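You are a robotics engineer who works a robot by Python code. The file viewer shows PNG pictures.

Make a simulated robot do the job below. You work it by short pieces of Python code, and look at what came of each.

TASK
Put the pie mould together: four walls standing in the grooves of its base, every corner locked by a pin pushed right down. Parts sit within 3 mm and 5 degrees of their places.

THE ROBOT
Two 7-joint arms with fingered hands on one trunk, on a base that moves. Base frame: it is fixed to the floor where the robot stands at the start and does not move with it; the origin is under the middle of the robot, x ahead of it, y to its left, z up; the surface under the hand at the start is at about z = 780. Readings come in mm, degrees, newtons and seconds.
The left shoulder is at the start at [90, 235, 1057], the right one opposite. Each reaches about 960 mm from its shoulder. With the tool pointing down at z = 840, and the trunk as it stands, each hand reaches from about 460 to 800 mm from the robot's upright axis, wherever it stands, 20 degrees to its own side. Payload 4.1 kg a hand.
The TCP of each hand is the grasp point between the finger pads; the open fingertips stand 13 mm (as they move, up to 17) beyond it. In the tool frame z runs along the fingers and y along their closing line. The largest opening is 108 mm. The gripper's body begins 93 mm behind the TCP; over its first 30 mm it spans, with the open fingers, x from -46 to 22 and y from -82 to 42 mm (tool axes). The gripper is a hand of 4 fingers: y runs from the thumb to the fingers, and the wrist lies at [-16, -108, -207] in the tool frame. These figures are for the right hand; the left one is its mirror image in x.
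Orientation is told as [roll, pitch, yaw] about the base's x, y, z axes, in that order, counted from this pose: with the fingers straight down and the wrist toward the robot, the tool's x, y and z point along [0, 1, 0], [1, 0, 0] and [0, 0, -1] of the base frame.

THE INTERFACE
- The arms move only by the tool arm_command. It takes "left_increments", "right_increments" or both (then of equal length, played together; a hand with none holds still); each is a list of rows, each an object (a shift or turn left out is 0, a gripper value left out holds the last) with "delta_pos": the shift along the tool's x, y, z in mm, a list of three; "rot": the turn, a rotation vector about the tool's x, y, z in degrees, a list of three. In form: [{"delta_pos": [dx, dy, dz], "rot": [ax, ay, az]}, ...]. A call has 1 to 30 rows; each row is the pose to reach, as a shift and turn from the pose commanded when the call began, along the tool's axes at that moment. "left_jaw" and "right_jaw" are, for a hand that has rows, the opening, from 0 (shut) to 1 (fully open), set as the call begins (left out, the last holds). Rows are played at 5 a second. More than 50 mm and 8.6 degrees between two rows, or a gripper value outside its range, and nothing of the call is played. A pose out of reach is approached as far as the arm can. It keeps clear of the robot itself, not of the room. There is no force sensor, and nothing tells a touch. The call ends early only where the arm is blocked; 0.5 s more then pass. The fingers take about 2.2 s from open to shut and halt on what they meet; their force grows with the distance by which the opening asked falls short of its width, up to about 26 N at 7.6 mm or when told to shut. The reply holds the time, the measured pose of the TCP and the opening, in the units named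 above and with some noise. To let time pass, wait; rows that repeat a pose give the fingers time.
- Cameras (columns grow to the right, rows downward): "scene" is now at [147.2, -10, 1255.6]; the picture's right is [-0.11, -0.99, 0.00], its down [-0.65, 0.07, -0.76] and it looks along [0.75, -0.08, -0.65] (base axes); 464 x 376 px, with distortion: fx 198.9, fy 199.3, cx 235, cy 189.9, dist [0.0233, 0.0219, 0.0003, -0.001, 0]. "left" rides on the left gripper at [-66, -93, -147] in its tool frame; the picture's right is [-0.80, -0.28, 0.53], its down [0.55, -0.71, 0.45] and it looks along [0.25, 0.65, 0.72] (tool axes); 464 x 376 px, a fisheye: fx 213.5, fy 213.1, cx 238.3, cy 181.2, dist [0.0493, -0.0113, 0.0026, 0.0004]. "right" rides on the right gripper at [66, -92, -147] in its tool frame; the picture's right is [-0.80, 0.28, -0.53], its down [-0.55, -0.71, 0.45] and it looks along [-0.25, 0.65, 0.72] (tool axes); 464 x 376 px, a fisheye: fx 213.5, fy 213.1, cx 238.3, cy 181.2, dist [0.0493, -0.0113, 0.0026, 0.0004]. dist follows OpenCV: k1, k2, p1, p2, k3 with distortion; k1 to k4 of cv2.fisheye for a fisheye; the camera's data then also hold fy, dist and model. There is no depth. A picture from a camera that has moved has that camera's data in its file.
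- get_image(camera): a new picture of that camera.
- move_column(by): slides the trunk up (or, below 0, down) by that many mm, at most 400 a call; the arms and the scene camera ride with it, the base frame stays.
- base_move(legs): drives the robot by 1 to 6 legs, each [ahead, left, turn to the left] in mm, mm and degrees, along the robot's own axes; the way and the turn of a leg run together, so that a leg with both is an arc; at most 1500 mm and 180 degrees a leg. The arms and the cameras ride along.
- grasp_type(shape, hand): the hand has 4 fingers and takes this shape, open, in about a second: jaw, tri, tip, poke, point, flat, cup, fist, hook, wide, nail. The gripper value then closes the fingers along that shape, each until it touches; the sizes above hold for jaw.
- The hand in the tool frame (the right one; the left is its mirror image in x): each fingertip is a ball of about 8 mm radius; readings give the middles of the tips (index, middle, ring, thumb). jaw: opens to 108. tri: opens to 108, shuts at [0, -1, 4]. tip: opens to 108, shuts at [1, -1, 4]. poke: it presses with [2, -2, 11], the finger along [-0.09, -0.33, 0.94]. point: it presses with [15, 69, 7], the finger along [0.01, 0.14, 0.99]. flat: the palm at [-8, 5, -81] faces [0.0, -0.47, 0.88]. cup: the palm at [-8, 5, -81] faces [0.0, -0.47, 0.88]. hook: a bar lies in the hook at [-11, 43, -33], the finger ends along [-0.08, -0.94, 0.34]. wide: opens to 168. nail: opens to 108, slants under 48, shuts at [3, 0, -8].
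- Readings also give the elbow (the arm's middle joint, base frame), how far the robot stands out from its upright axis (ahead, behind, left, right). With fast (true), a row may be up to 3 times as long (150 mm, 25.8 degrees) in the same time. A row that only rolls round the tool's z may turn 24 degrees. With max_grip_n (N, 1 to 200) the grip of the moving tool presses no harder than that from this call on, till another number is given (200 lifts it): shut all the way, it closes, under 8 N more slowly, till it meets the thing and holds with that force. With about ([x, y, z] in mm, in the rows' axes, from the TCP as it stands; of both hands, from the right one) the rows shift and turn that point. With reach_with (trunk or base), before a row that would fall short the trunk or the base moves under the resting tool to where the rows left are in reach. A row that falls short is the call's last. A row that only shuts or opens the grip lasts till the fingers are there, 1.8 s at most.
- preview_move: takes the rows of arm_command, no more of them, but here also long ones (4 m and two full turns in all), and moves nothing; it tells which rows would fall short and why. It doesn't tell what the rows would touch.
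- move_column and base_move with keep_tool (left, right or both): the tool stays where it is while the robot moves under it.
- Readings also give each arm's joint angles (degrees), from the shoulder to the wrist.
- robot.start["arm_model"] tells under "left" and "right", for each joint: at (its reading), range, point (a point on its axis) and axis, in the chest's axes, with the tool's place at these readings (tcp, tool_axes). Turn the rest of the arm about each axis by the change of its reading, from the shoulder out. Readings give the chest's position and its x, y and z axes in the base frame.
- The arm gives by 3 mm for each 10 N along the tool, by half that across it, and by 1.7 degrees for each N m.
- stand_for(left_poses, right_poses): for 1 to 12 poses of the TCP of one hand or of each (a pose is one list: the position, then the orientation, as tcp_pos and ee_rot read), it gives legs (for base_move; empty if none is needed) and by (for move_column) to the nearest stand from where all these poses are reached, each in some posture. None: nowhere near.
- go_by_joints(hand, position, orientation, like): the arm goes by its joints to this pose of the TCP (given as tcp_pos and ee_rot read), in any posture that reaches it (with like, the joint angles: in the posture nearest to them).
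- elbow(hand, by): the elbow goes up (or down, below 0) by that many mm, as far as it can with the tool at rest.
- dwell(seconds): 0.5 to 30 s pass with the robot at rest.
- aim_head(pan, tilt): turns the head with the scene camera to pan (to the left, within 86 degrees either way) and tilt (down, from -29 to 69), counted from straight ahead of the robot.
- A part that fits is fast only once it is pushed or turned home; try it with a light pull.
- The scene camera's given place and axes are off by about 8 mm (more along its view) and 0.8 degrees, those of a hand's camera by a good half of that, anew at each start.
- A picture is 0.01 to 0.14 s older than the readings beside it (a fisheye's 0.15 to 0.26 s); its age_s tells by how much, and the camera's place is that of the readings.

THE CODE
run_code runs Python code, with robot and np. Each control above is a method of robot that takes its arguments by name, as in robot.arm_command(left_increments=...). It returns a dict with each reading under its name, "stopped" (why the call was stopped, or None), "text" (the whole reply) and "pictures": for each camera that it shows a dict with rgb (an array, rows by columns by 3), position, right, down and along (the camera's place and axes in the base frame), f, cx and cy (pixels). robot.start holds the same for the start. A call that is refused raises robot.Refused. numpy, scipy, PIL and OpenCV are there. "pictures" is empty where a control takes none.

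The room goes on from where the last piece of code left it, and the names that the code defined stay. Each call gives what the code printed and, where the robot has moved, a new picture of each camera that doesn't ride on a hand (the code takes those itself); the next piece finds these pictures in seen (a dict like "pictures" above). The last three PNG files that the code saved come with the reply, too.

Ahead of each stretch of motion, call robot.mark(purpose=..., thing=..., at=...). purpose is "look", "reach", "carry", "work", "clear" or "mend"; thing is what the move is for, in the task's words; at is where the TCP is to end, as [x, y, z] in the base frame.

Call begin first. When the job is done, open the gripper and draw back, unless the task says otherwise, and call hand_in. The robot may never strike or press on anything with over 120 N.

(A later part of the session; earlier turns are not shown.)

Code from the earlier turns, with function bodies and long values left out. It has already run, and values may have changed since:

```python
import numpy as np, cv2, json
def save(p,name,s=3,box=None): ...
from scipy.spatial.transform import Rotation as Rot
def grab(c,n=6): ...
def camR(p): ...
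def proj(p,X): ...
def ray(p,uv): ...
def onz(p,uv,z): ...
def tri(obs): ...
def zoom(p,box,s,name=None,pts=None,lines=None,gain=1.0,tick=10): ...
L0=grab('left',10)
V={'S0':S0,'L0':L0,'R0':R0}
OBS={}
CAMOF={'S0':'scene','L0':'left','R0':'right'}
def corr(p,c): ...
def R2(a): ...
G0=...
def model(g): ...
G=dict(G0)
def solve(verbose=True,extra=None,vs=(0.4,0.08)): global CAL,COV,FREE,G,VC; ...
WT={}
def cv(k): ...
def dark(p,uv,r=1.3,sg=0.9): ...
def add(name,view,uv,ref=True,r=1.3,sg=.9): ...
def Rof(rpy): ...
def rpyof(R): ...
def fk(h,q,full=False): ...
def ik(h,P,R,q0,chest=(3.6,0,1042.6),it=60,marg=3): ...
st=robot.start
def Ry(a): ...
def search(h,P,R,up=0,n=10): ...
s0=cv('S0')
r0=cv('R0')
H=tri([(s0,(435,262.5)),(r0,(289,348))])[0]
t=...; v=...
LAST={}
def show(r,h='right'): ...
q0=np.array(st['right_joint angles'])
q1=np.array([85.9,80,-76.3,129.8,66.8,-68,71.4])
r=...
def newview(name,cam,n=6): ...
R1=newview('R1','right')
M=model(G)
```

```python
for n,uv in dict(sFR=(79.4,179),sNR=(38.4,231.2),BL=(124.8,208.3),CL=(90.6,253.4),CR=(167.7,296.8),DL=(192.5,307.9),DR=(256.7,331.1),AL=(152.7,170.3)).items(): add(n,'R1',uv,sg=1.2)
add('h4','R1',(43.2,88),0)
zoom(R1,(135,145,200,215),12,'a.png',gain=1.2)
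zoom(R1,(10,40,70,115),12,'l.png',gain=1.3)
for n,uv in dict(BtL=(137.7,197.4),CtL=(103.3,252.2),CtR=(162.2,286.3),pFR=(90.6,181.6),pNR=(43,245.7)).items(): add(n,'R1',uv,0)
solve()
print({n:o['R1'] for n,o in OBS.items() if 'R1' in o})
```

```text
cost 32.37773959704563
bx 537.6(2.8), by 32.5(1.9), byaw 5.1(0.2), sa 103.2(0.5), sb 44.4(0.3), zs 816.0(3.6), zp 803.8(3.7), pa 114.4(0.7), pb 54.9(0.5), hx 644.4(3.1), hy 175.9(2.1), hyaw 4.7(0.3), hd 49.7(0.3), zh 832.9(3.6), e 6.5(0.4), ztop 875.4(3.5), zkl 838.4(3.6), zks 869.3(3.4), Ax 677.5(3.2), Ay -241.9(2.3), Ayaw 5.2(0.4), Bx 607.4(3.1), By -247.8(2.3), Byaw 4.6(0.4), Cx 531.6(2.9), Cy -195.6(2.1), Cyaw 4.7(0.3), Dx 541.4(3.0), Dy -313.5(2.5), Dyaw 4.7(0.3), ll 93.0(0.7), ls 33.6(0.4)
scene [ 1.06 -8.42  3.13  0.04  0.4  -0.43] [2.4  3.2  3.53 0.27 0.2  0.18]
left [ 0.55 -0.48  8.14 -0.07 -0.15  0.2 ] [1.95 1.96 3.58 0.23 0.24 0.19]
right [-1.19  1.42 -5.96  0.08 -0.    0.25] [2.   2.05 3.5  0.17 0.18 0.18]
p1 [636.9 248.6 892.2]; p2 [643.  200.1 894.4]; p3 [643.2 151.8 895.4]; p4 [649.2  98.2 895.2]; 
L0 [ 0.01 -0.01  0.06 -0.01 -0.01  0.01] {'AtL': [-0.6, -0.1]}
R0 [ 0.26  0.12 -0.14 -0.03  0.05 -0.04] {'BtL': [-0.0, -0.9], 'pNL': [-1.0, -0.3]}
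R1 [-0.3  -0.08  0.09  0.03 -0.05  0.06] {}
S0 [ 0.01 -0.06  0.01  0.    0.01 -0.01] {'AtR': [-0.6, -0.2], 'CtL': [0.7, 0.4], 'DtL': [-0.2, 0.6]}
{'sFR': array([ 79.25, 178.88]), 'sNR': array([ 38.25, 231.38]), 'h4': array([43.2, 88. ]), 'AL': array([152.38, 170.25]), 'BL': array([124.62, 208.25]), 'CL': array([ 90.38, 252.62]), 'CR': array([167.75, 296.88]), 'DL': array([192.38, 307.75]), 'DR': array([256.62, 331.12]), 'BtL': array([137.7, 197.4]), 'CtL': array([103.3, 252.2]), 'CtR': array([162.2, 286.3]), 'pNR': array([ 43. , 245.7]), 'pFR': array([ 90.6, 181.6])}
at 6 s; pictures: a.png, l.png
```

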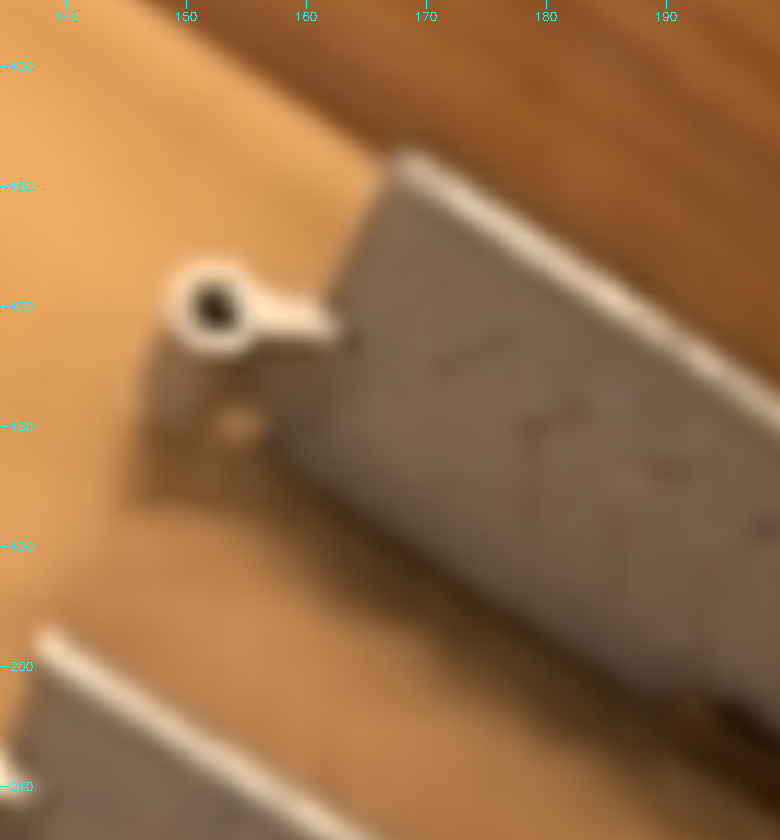

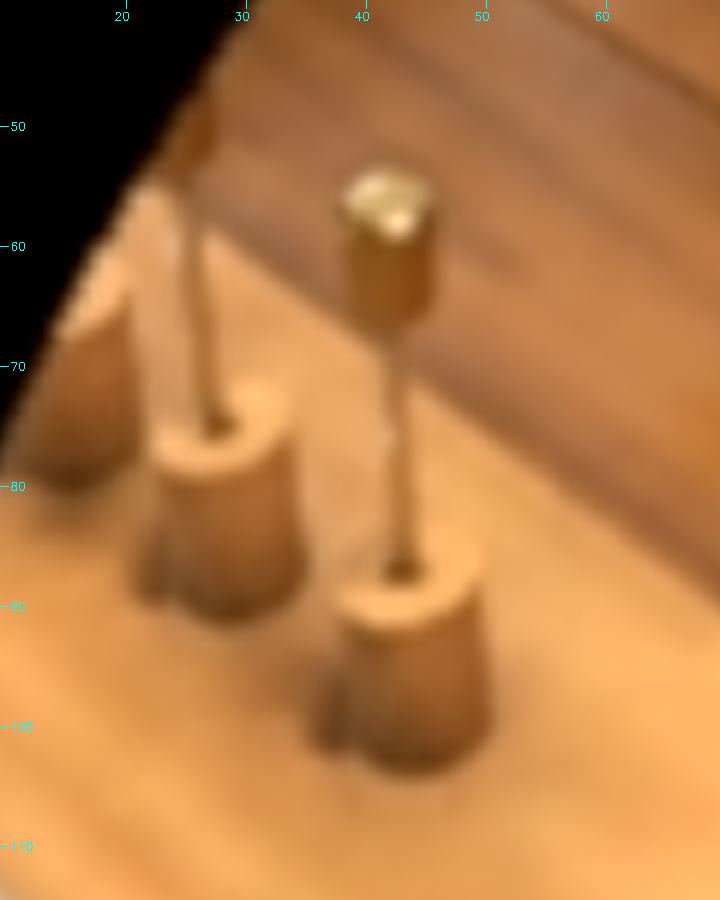

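```python
def toolpose(r,h): return np.array(r[h+'_tcp_pos']),Rof(r[h+'_ee_rot'])
def ball(p,c,rad):
    v=c-p['position'];v/=np.linalg.norm(v);a=np.cross(v,[0,0,1]);a/=np.linalg.norm(a);b=np.cross(v,a)
    t=np.linspace(0,2*np.pi,33);return proj(p,c+rad*(np.outer(np.cos(t),a)+np.outer(np.sin(t),b)))
def tiplines(k,h,p=None,col=(0,255,0)):
    r=V[k]['read'];P_,R_=toolpose(r,h);p=p or cv(k)
    return [(ball(p,P_+R_@np.array(t),8),col) for t in r[h+'_fingertips']]
zoom(R1,(200,140,310,315),6,'a.png',gain=1.5,lines=tiplines('R1','right')+tiplines('R1','right',R1,(255,0,0)))
V['L0']['read']=st
zoom(L0,(180,130,290,325),6,'l.png',gain=1.3,lines=tiplines('L0','left')+tiplines('L0','left',L0,(255,0,0)))
```

```text
at 6 s; pictures: a.png, l.png
```

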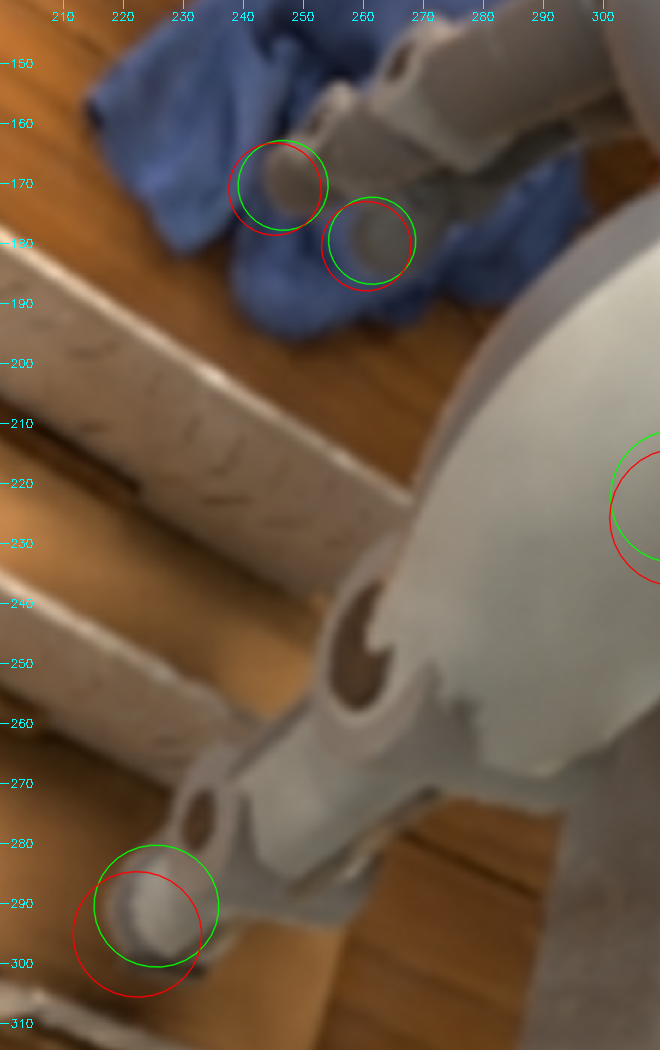

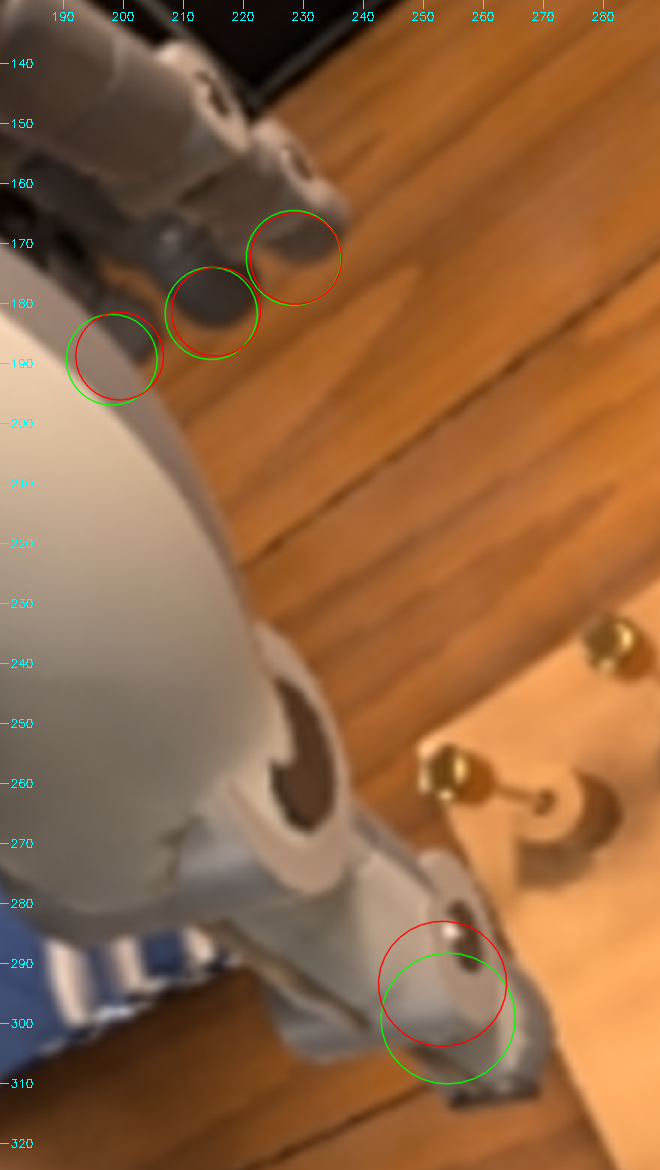

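```python
from scipy.interpolate import PchipInterpolator
CMD={'right':(np.array([606,-247,950.]),Rof([0,0,5])),'left':(np.array([622,202,1011.]),Rof([0,0,0]))}
def rows_for(h,poses):
    P0,R0_=CMD[h]
    return [{'delta_pos':(R0_.T@(P-P0)).tolist(),'rot':Rot.from_matrix(R0_.T@R).as_rotvec(degrees=True).tolist()} for P,R in poses]
def unwrap_rpy(h,near):
    e=rpyof(CMD[h][1]);e[2]+=360*np.round((near-e[2])/360);return e
def plan(h,way,n=None,vmax=42,wmax=8.0,yaw0=None,nmin=2,ease=.25,rnd=25):
    """way: list of [x,y,z,roll,pitch,yaw]; polyline with rounded corners, eased timing"""
    way=[np.array(w,float) for w in way]
    W=np.array([np.r_[CMD[h][0],unwrap_rpy(h,way[0][5] if yaw0 is None else yaw0)]]+way)
    d=np.maximum(np.linalg.norm(np.diff(W[:,:3],axis=0),axis=1),np.linalg.norm(np.diff(W[:,3:],axis=0),axis=1)*vmax/wmax)+1e-6
    s=np.r_[0,np.cumsum(d)];L=s[-1]
    def at(x):
        p=np.array([np.interp(x,s,W[:,k]) for k in range(6)])
        for i in range(1,len(W)-1):
            r=min(rnd,d[i-1]/2,d[i]/2)
            if abs(x-s[i])<r:
                a=W[i]-(W[i]-W[i-1])*r/d[i-1];b=W[i]+(W[i+1]-W[i])*r/d[i];u=(x-s[i]+r)/(2*r)
                p=(1-u)**2*a+2*u*(1-u)*W[i]+u*u*b
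        return p
    n=n or max(nmin,int(np.ceil(L/vmax/(1-ease))))
    ease=min(ease,max(1-L/vmax/n,0.01))
    t=np.arange(1,n+1)/n;v=1/(1-ease)
    u=np.where(t<ease,v*t*t/(2*ease),np.where(t>1-ease,1-v*(1-t)**2/(2*ease),v*(t-ease/2)))
    pts=[at(x*L) for x in u]
    return [(p[:3],Rof(p[3:])) for p in pts]
def play(h,poses,jaw=None,**kw):
    for i in range(0,len(poses),30):
        ch=poses[i:i+30]
        a={h+'_increments':rows_for(h,ch)}
        if jaw is not None and i==0:a[h+'_jaw']=jaw
        r=robot.arm_command(**a,**kw);show(r,h)
        CMD[h]=ch[-1]
        Pm,Rm=toolpose(r,h);er=Rot.from_matrix(Rm@ch[-1][1].T).as_rotvec(degrees=True)
        print('   err',(Pm-ch[-1][0]).round(1),er.round(2))
        if r['stopped'] or np.linalg.norm(Pm-ch[-1][0])>8:
            print(r['text']);return r
    return r
def prev(h,poses):
    r=robot.preview_move(**{h+'_increments':rows_for(h,poses)});print(r['text']);return r
def grip(h,jaw,**kw): return play(h,[CMD[h]],jaw,**kw)
robot.mark(purpose='reach',thing='long wall',at=[607.5,-248,860])
ps=plan('right',[[608,-247.5,860,0,0,4.7]],n=9)
prev('right',ps)
r=play('right',ps,0.33)
R2_=newview('R2','right');M=model(G)
zoom(R2_,(0,0,464,376),2.5,'a.png',gain=1.2,tick=40,pts=proj(cv('R2'),list(M.values())),lines=tiplines('R2','right'))
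```

```text
every row is in reach
right fingertips at the last pose, as now bent (base frame): [[668.0, -233.0, 856.0], [671.0, -252.0, 856.0], [602.0, -275.0, 920.0], [548.0, -260.0, 858.0]]
t 8.2 stopped None | right [608.7, -246.9, 860.7] [0.1, 0.0, 5.0] w 33.6 tips [[8.6, 24.8, 3.8], [-10.2, 24.8, 4.0], [-26.7, -7.2, -60.4], [-1.6, -25.7, 3.0]] q [73.8, 77.2, -77.5, 130.8, 51.9, -64.8, 76.5] elb [303.0, -551.8, 1098.3] chest [3.7, -0.4, 1042.9]
   err [0.7 0.6 0.7] [0.1  0.01 0.3 ]
at 8 s; pictures: scene, a.png
```

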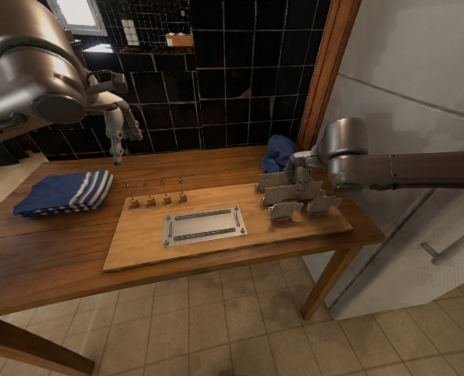

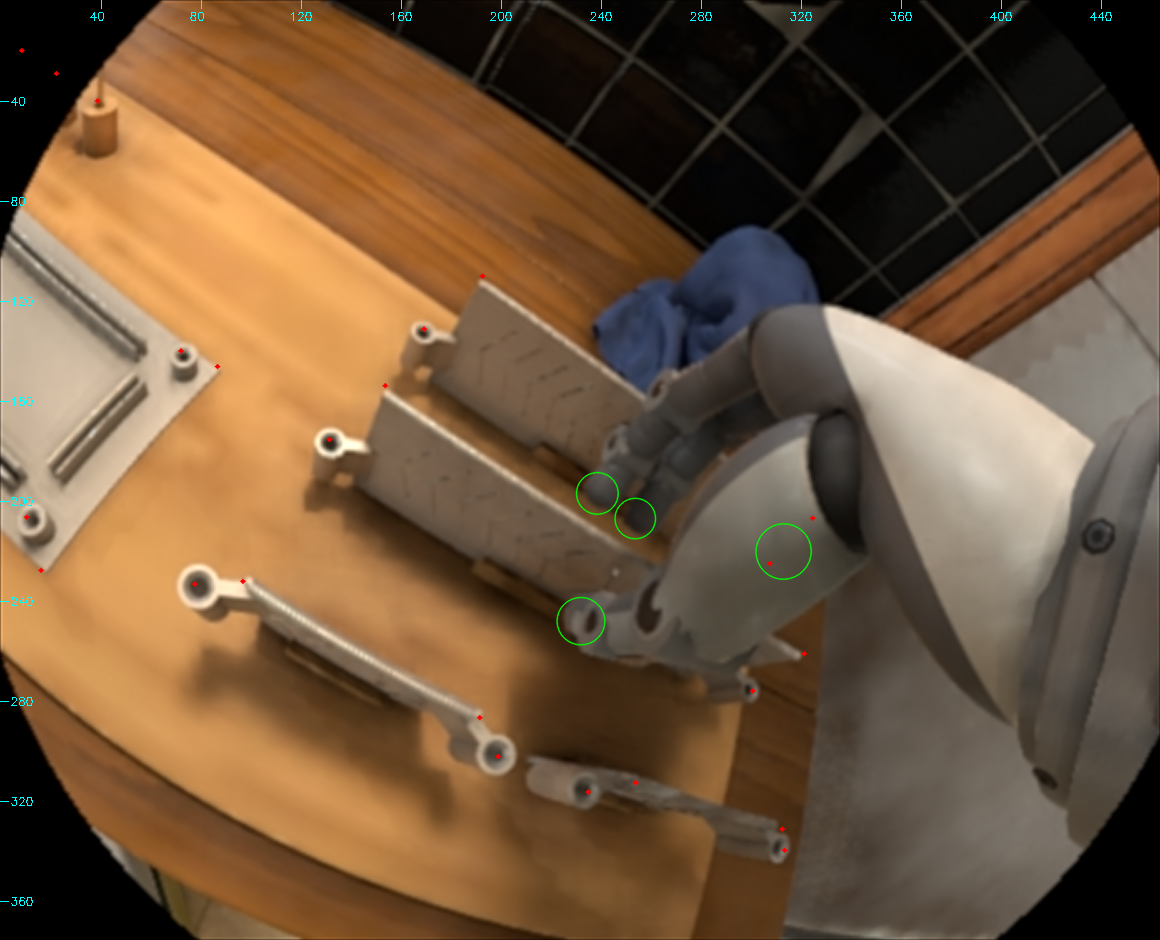

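```python
zoom(R2_,(110,100,210,205),11,'a.png',gain=1.1)
zoom(R2_,(180,240,335,355),8,'r.png',gain=1.7)
zoom(R2_,(0,120,115,255),9,'l.png',gain=1.1)
```

```text
at 8 s; pictures: a.png, r.png, l.png
```

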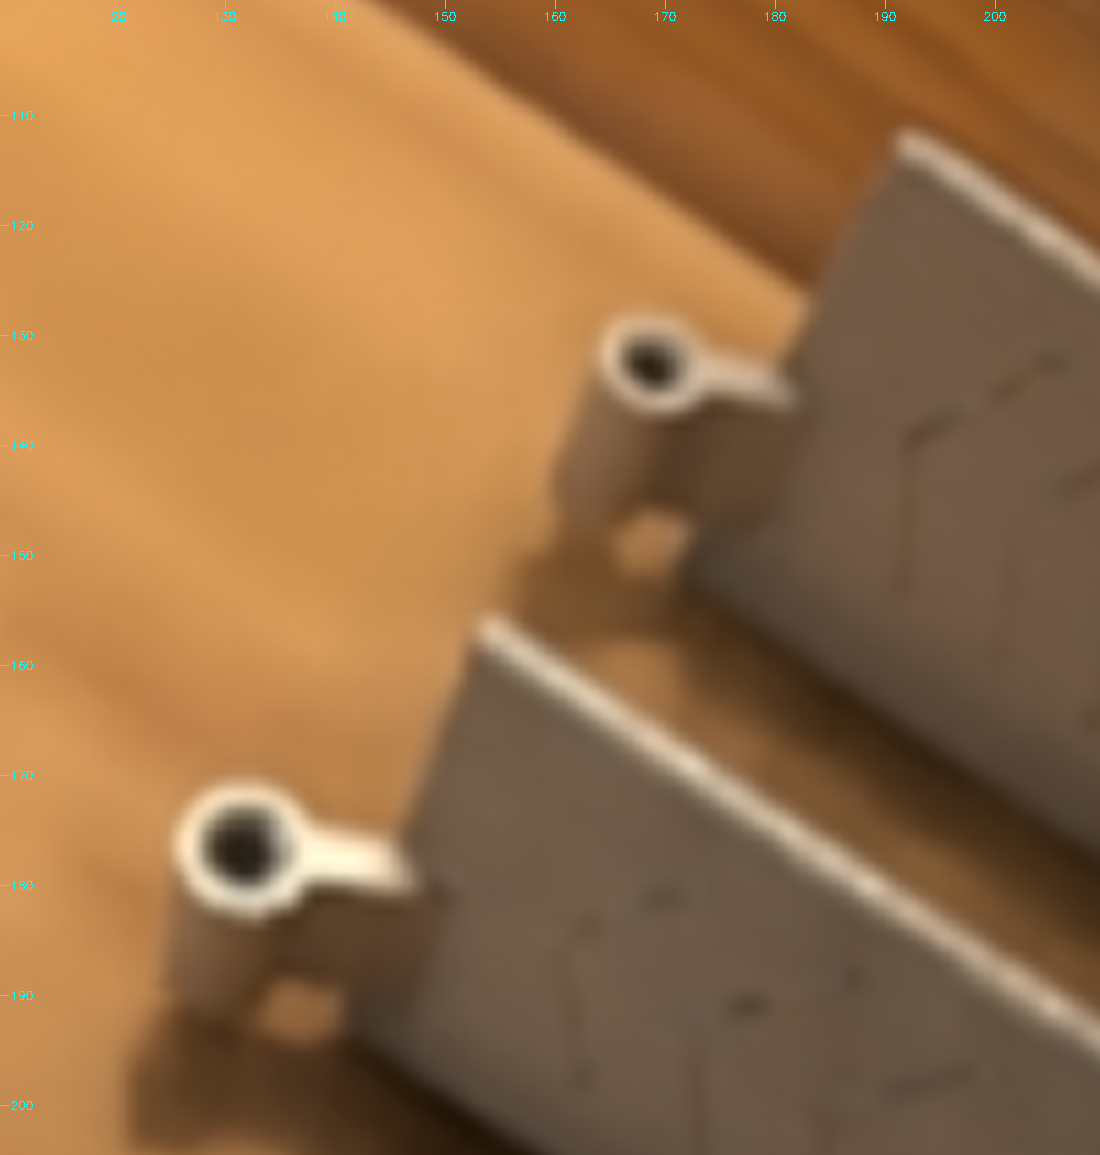

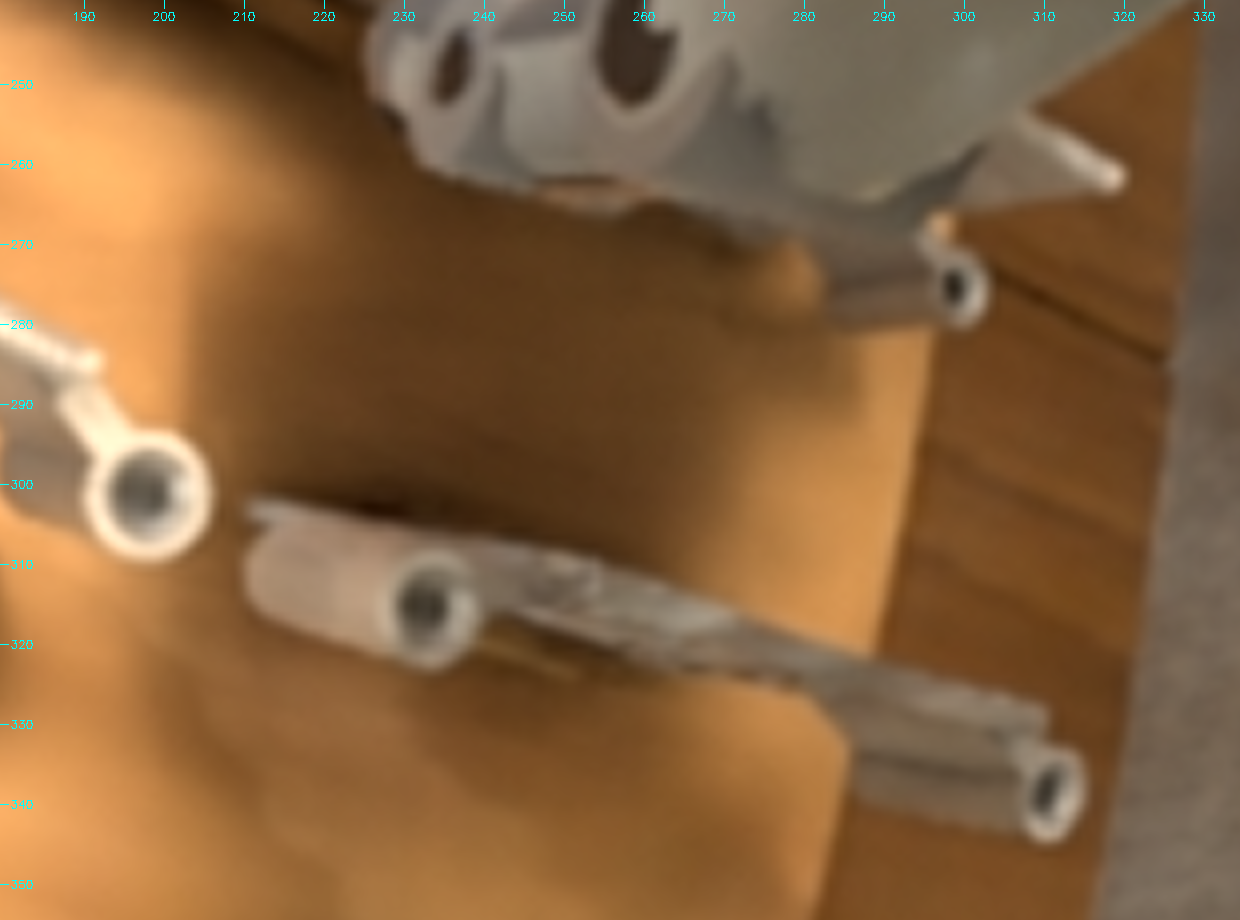

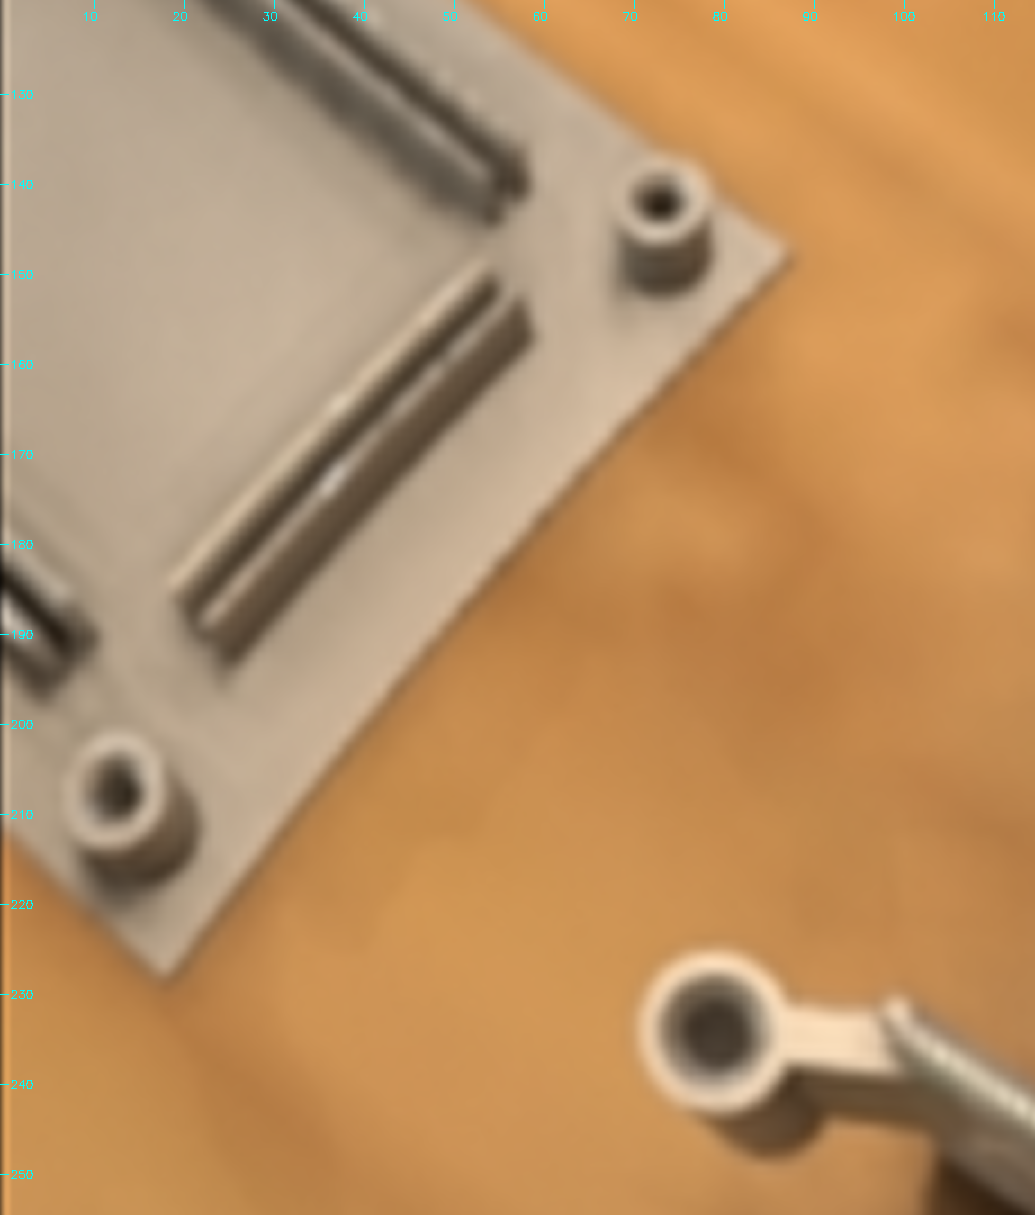

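```python
for n,uv in dict(AL=(168.7,132.5),BL=(131.6,176.6),AtL=(191.4,112.2),BtL=(153.3,156.4),BR=(299.2,275.4),BtR=(319.6,261.7),CR=(198,301.3),CtR=(191.6,284.8),DL=(233.1,315.7),DR=(310.9,338.6),DtR=(310.3,329),
   sFR=(73,141.8),sNR=(12.4,207.4),pFR=(88,148),pNR=(17.8,228.8),CL=(78.9,234.1),CtL=(98.5,231.4),h4=(39.8,40.3)).items(): add(n,'R2',uv,0)
add('AtL','R1',(167.8,157.8),0);add('h4','R1',(43,87.2),0);add('h3','R1',(27.7,75.1),0);add('p4','R1',(41.8,56.3),0);add('CL','R1',(90.6,253.4),0)
WT['h4']=.5
for w in 'ABCD': G[w+'lean']=G0[w+'lean']=0.
def model(g):
    M={}
    def put(n,c,yaw,x,y,z): M[n]=np.r_[np.array(c)+R2(yaw)@[x,y],z]
    for n,sx,sy in(('FL',1,1),('FR',1,-1),('NL',-1,1),('NR',-1,-1)):
        put('s'+n,(g['bx'],g['by']),g['byaw'],sx*g['sb'],sy*g['sa'],g['zs'])
        put('p'+n,(g['bx'],g['by']),g['byaw'],sx*g['pb'],sy*g['pa'],g['zp'])
    for i in range(4): put('h%d'%(i+1),(g['hx'],g['hy']),g['hyaw'],0,(1.5-i)*g['hd'],g['zh'])
    for w in 'ABCD':
        lg=w in'AB';c=(g[w+'x'],g[w+'y']);yw=g[w+'yaw'];t=np.radians(g[w+'lean'])
        for s,sy in(('L',1),('R',-1)):
            z=g['zkl'] if lg else g['zks']
            put(w+s,c,yw,-g['e']+t*(z-g['zp']),sy*(g['sa'] if lg else g['sb']),z+t*g['e'])
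            put(w+'t'+s,c,yw,t*(g['ztop']-g['zp']),sy*(g['ll'] if lg else g['ls']),g['ztop'])
    return M
def ex(g,M,cal): return [g[w+'lean']/2 for w in'ABCD']+[(g[w+'yaw']-g['byaw'])/1 for w in 'ABCD']
solve(extra=ex)
```

```text
cost 42.610312928012384
bx 539.3(2.7), by 32.7(1.8), byaw 5.0(0.2), sa 104.6(0.4), sb 44.9(0.2), zs 809.8(3.2), zp 797.3(3.2), pa 116.0(0.5), pb 55.8(0.4), hx 647.4(2.9), hy 177.7(2.0), hyaw 4.9(0.3), hd 50.2(0.3), zh 827.7(3.2), e 7.4(0.3), ztop 870.6(3.1), zkl 833.3(3.2), zks 864.3(3.1), Ax 683.3(3.2), Ay -244.9(2.1), Ayaw 5.3(0.4), Bx 612.5(3.0), By -251.0(2.1), Byaw 4.7(0.2), Cx 532.8(3.7), Cy -198.3(2.0), Cyaw 4.9(0.2), Dx 544.0(3.7), Dy -317.5(2.2), Dyaw 4.9(0.2), ll 94.2(0.5), ls 34.2(0.3), Alean -2.5(1.1), Blean -2.4(0.8), Clean 0.8(1.9), Dlean -0.1(1.8)
scene [ 1.69 -6.15  1.05  0.06  0.4  -0.41] [2.4  2.95 3.43 0.25 0.2  0.17]
left [-0.39 -0.03 11.1  -0.04 -0.1   0.23] [1.92 1.91 3.53 0.22 0.23 0.19]
right [ 0.1   2.45 -4.5  -0.    0.    0.2 ] [1.9  2.09 3.4  0.14 0.14 0.16]
p1 [640.  251.4 887.4]; p2 [646.2 202.3 889.5]; p3 [646.4 153.4 890.5]; p4 [652.9  99.2 890.3]; 
L0 [-0.01 -0.    0.07 -0.   -0.01  0.02] {}
R0 [ 0.19  0.18 -0.36 -0.02 -0.01  0.01] {'BtL': [-0.1, -0.6], 'pNL': [-1.0, -0.2]}
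R1 [-0.72 -0.02  1.44  0.01 -0.    0.02] {}
R2 [ 0.39 -0.11 -0.48  0.01  0.01 -0.01] {'h4': [-0.5, 0.7]}
S0 [ 0.02 -0.05  0.    0.    0.01 -0.01] {'AtR': [-0.6, -0.1], 'CtL': [0.6, 0.2]}
at 8 s; pictures: none, as the robot has not moved
```

```python
robot.mark(purpose='reach',thing='long wall',at=[610,-250.5,856])
ps=plan('right',[[609.5,-251,855.5,0,0,4.5]],n=2)
r=play('right',ps+[ps[-1]]*4,0.0)
R3=newview('R3','right');M=model(G)
zoom(R3,(100,120,340,300),5,'a.png',gain=1.3,tick=20,pts=proj(cv('R3'),list(M.values())),lines=tiplines('R3','right'))
```

```text
t 9.9 stopped None | right [609.6, -249.5, 855.1] [0.1, 0.0, 4.5] w 0.0 tips [[10.2, 7.2, 5.4], [-8.7, 6.8, 3.9], [-26.8, -7.7, -60.2], [1.3, -9.3, 4.3]] q [73.2, 77.2, -77.6, 130.5, 51.3, -64.7, 76.9] elb [301.6, -553.1, 1099.0] chest [3.6, -0.4, 1042.9]
   err [ 0.1  1.5 -0.4] [0.1  0.01 0.  ]
at 10 s; pictures: scene, a.png
```

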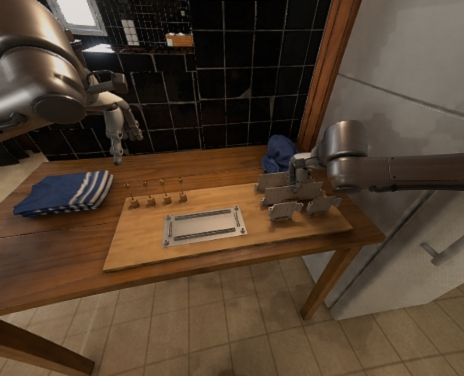

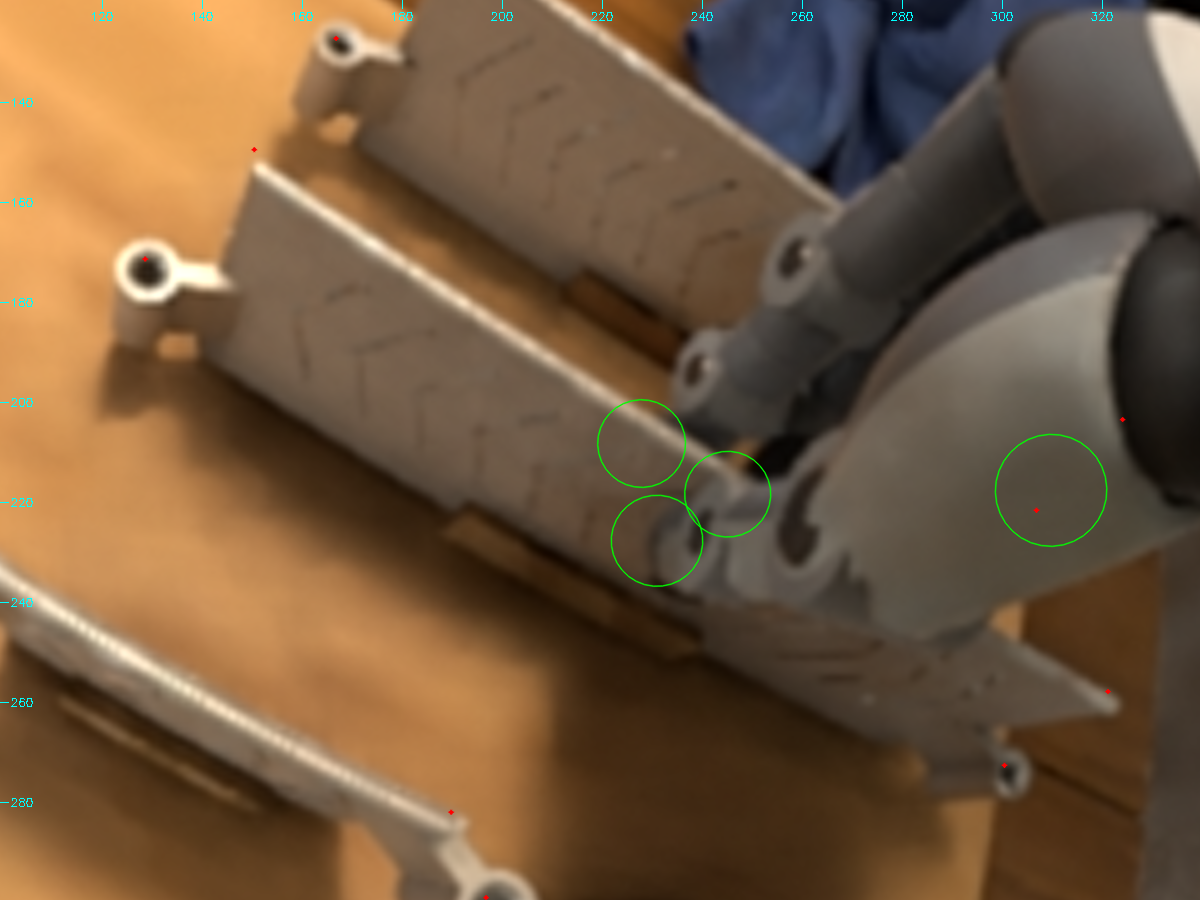

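```python
robot.mark(purpose='carry',thing='long wall',at=[503,30,858])
ps=plan('right',[[609.5,-251,880,0,0,4.5]],n=3,ease=.4)
P_,R_=CMD['right']
way=[[609.5,-251,945,0,0,4.5],[560,-80,945,0,0,4.8],[503,30.5,925,0,0,5],[503,30.5,882,0,0,5]]
ps=plan('right',way,vmax=36,rnd=40)
print(len(ps));prev('right',ps)
r=play('right',ps)
R4=newview('R4','right');L4=newview('L4','left');S4=newview('S4','scene');M=model(G)
zoom(R4,(80,100,360,320),4.5,'a.png',gain=1.2,tick=20,pts=proj(cv('R4'),list(M.values())))
zoom(L4,(320,150,464,350),5,'l.png',gain=1.2,pts=proj(cv('L4'),list(M.values())))
zoom(S4,(145,170,265,260),9,'s.png',gain=1.4,pts=proj(cv('S4'),list(M.values())))
```

```text
17
every row is in reach
right fingertips at the last pose, as now bent (base frame): [[508.0, 41.0, 877.0], [511.0, 22.0, 878.0], [497.0, 3.0, 942.0], [494.0, 31.0, 878.0]]
t 14.5 stopped None | right [502.9, 30.3, 882.2] [-0.1, 0.0, 5.0] w 0.0 tips [[10.0, 5.1, 4.4], [-6.2, 7.4, 3.8], [-27.7, -5.1, -70.8], [0.4, -5.4, 3.1]] q [92.1, 38.4, -81.2, 136.3, 56.2, -94.0, 113.0] elb [458.0, -335.3, 1113.6] chest [4.9, 0.7, 1042.7]
   err [-0.1 -0.2  0.2] [-0.1  -0.01  0.  ]
at 15 s; pictures: scene, a.png, l.png, s.png
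```

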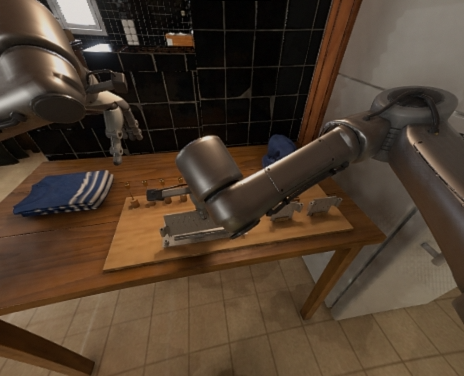

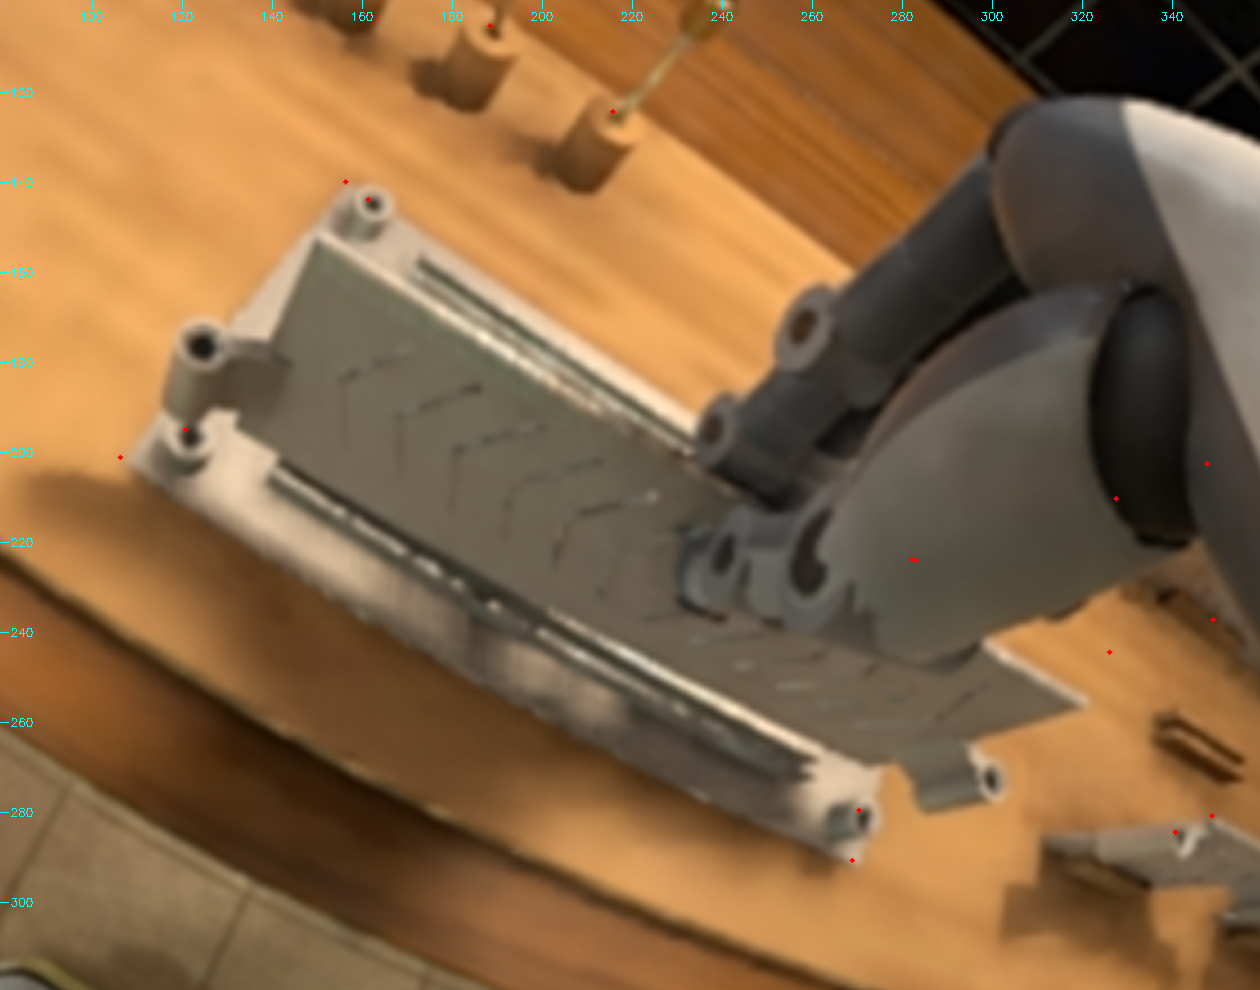

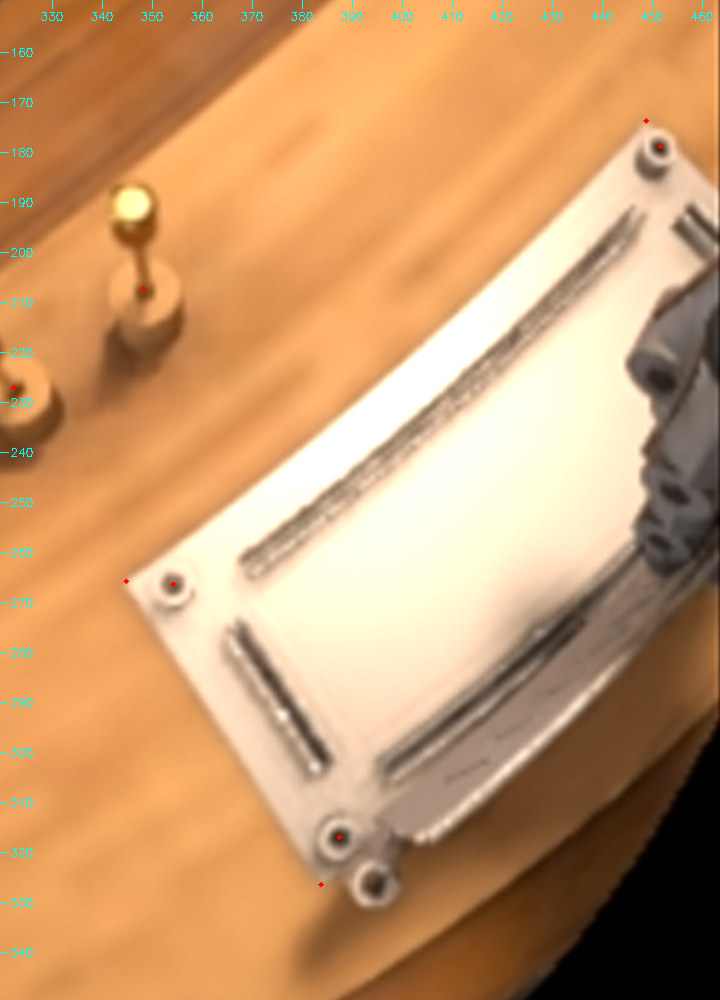

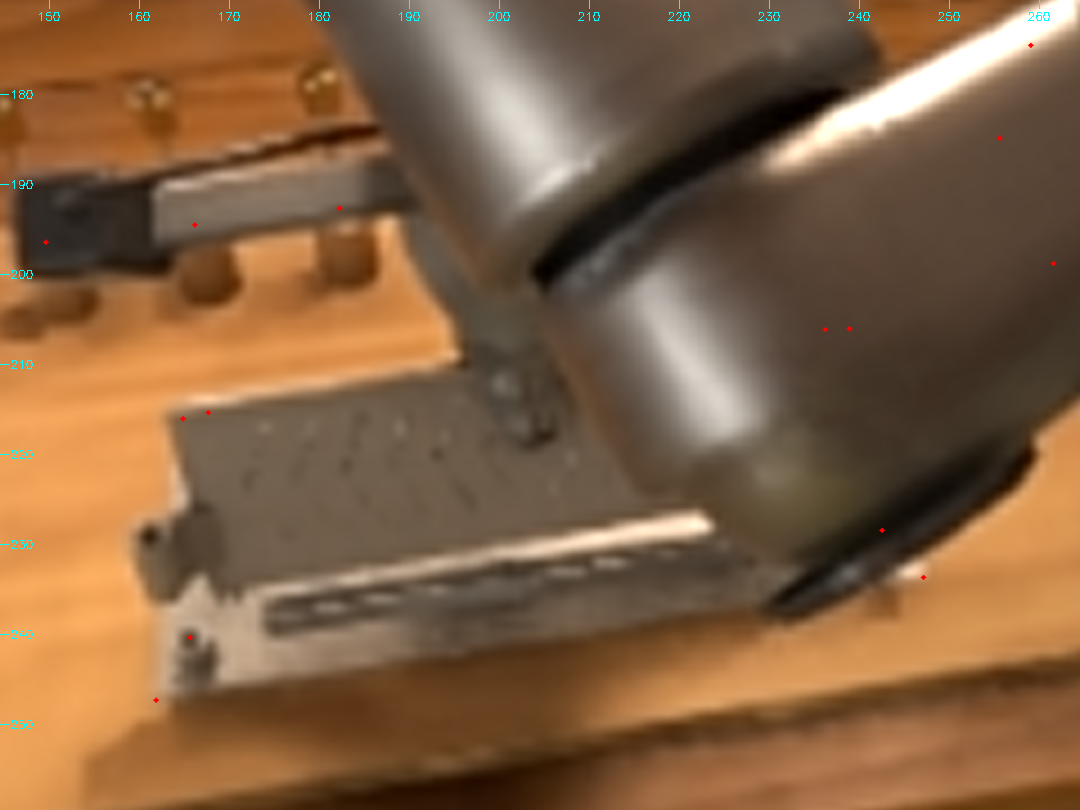

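```python
zoom(R4,(100,130,185,220),12,'a.png',gain=1.3)
zoom(R4,(245,235,330,300),13,'r.png',gain=1.4)
zoom(L4,(370,285,425,340),16,'l.png',gain=1.1)
```

```text
at 15 s; pictures: a.png, r.png, l.png
```

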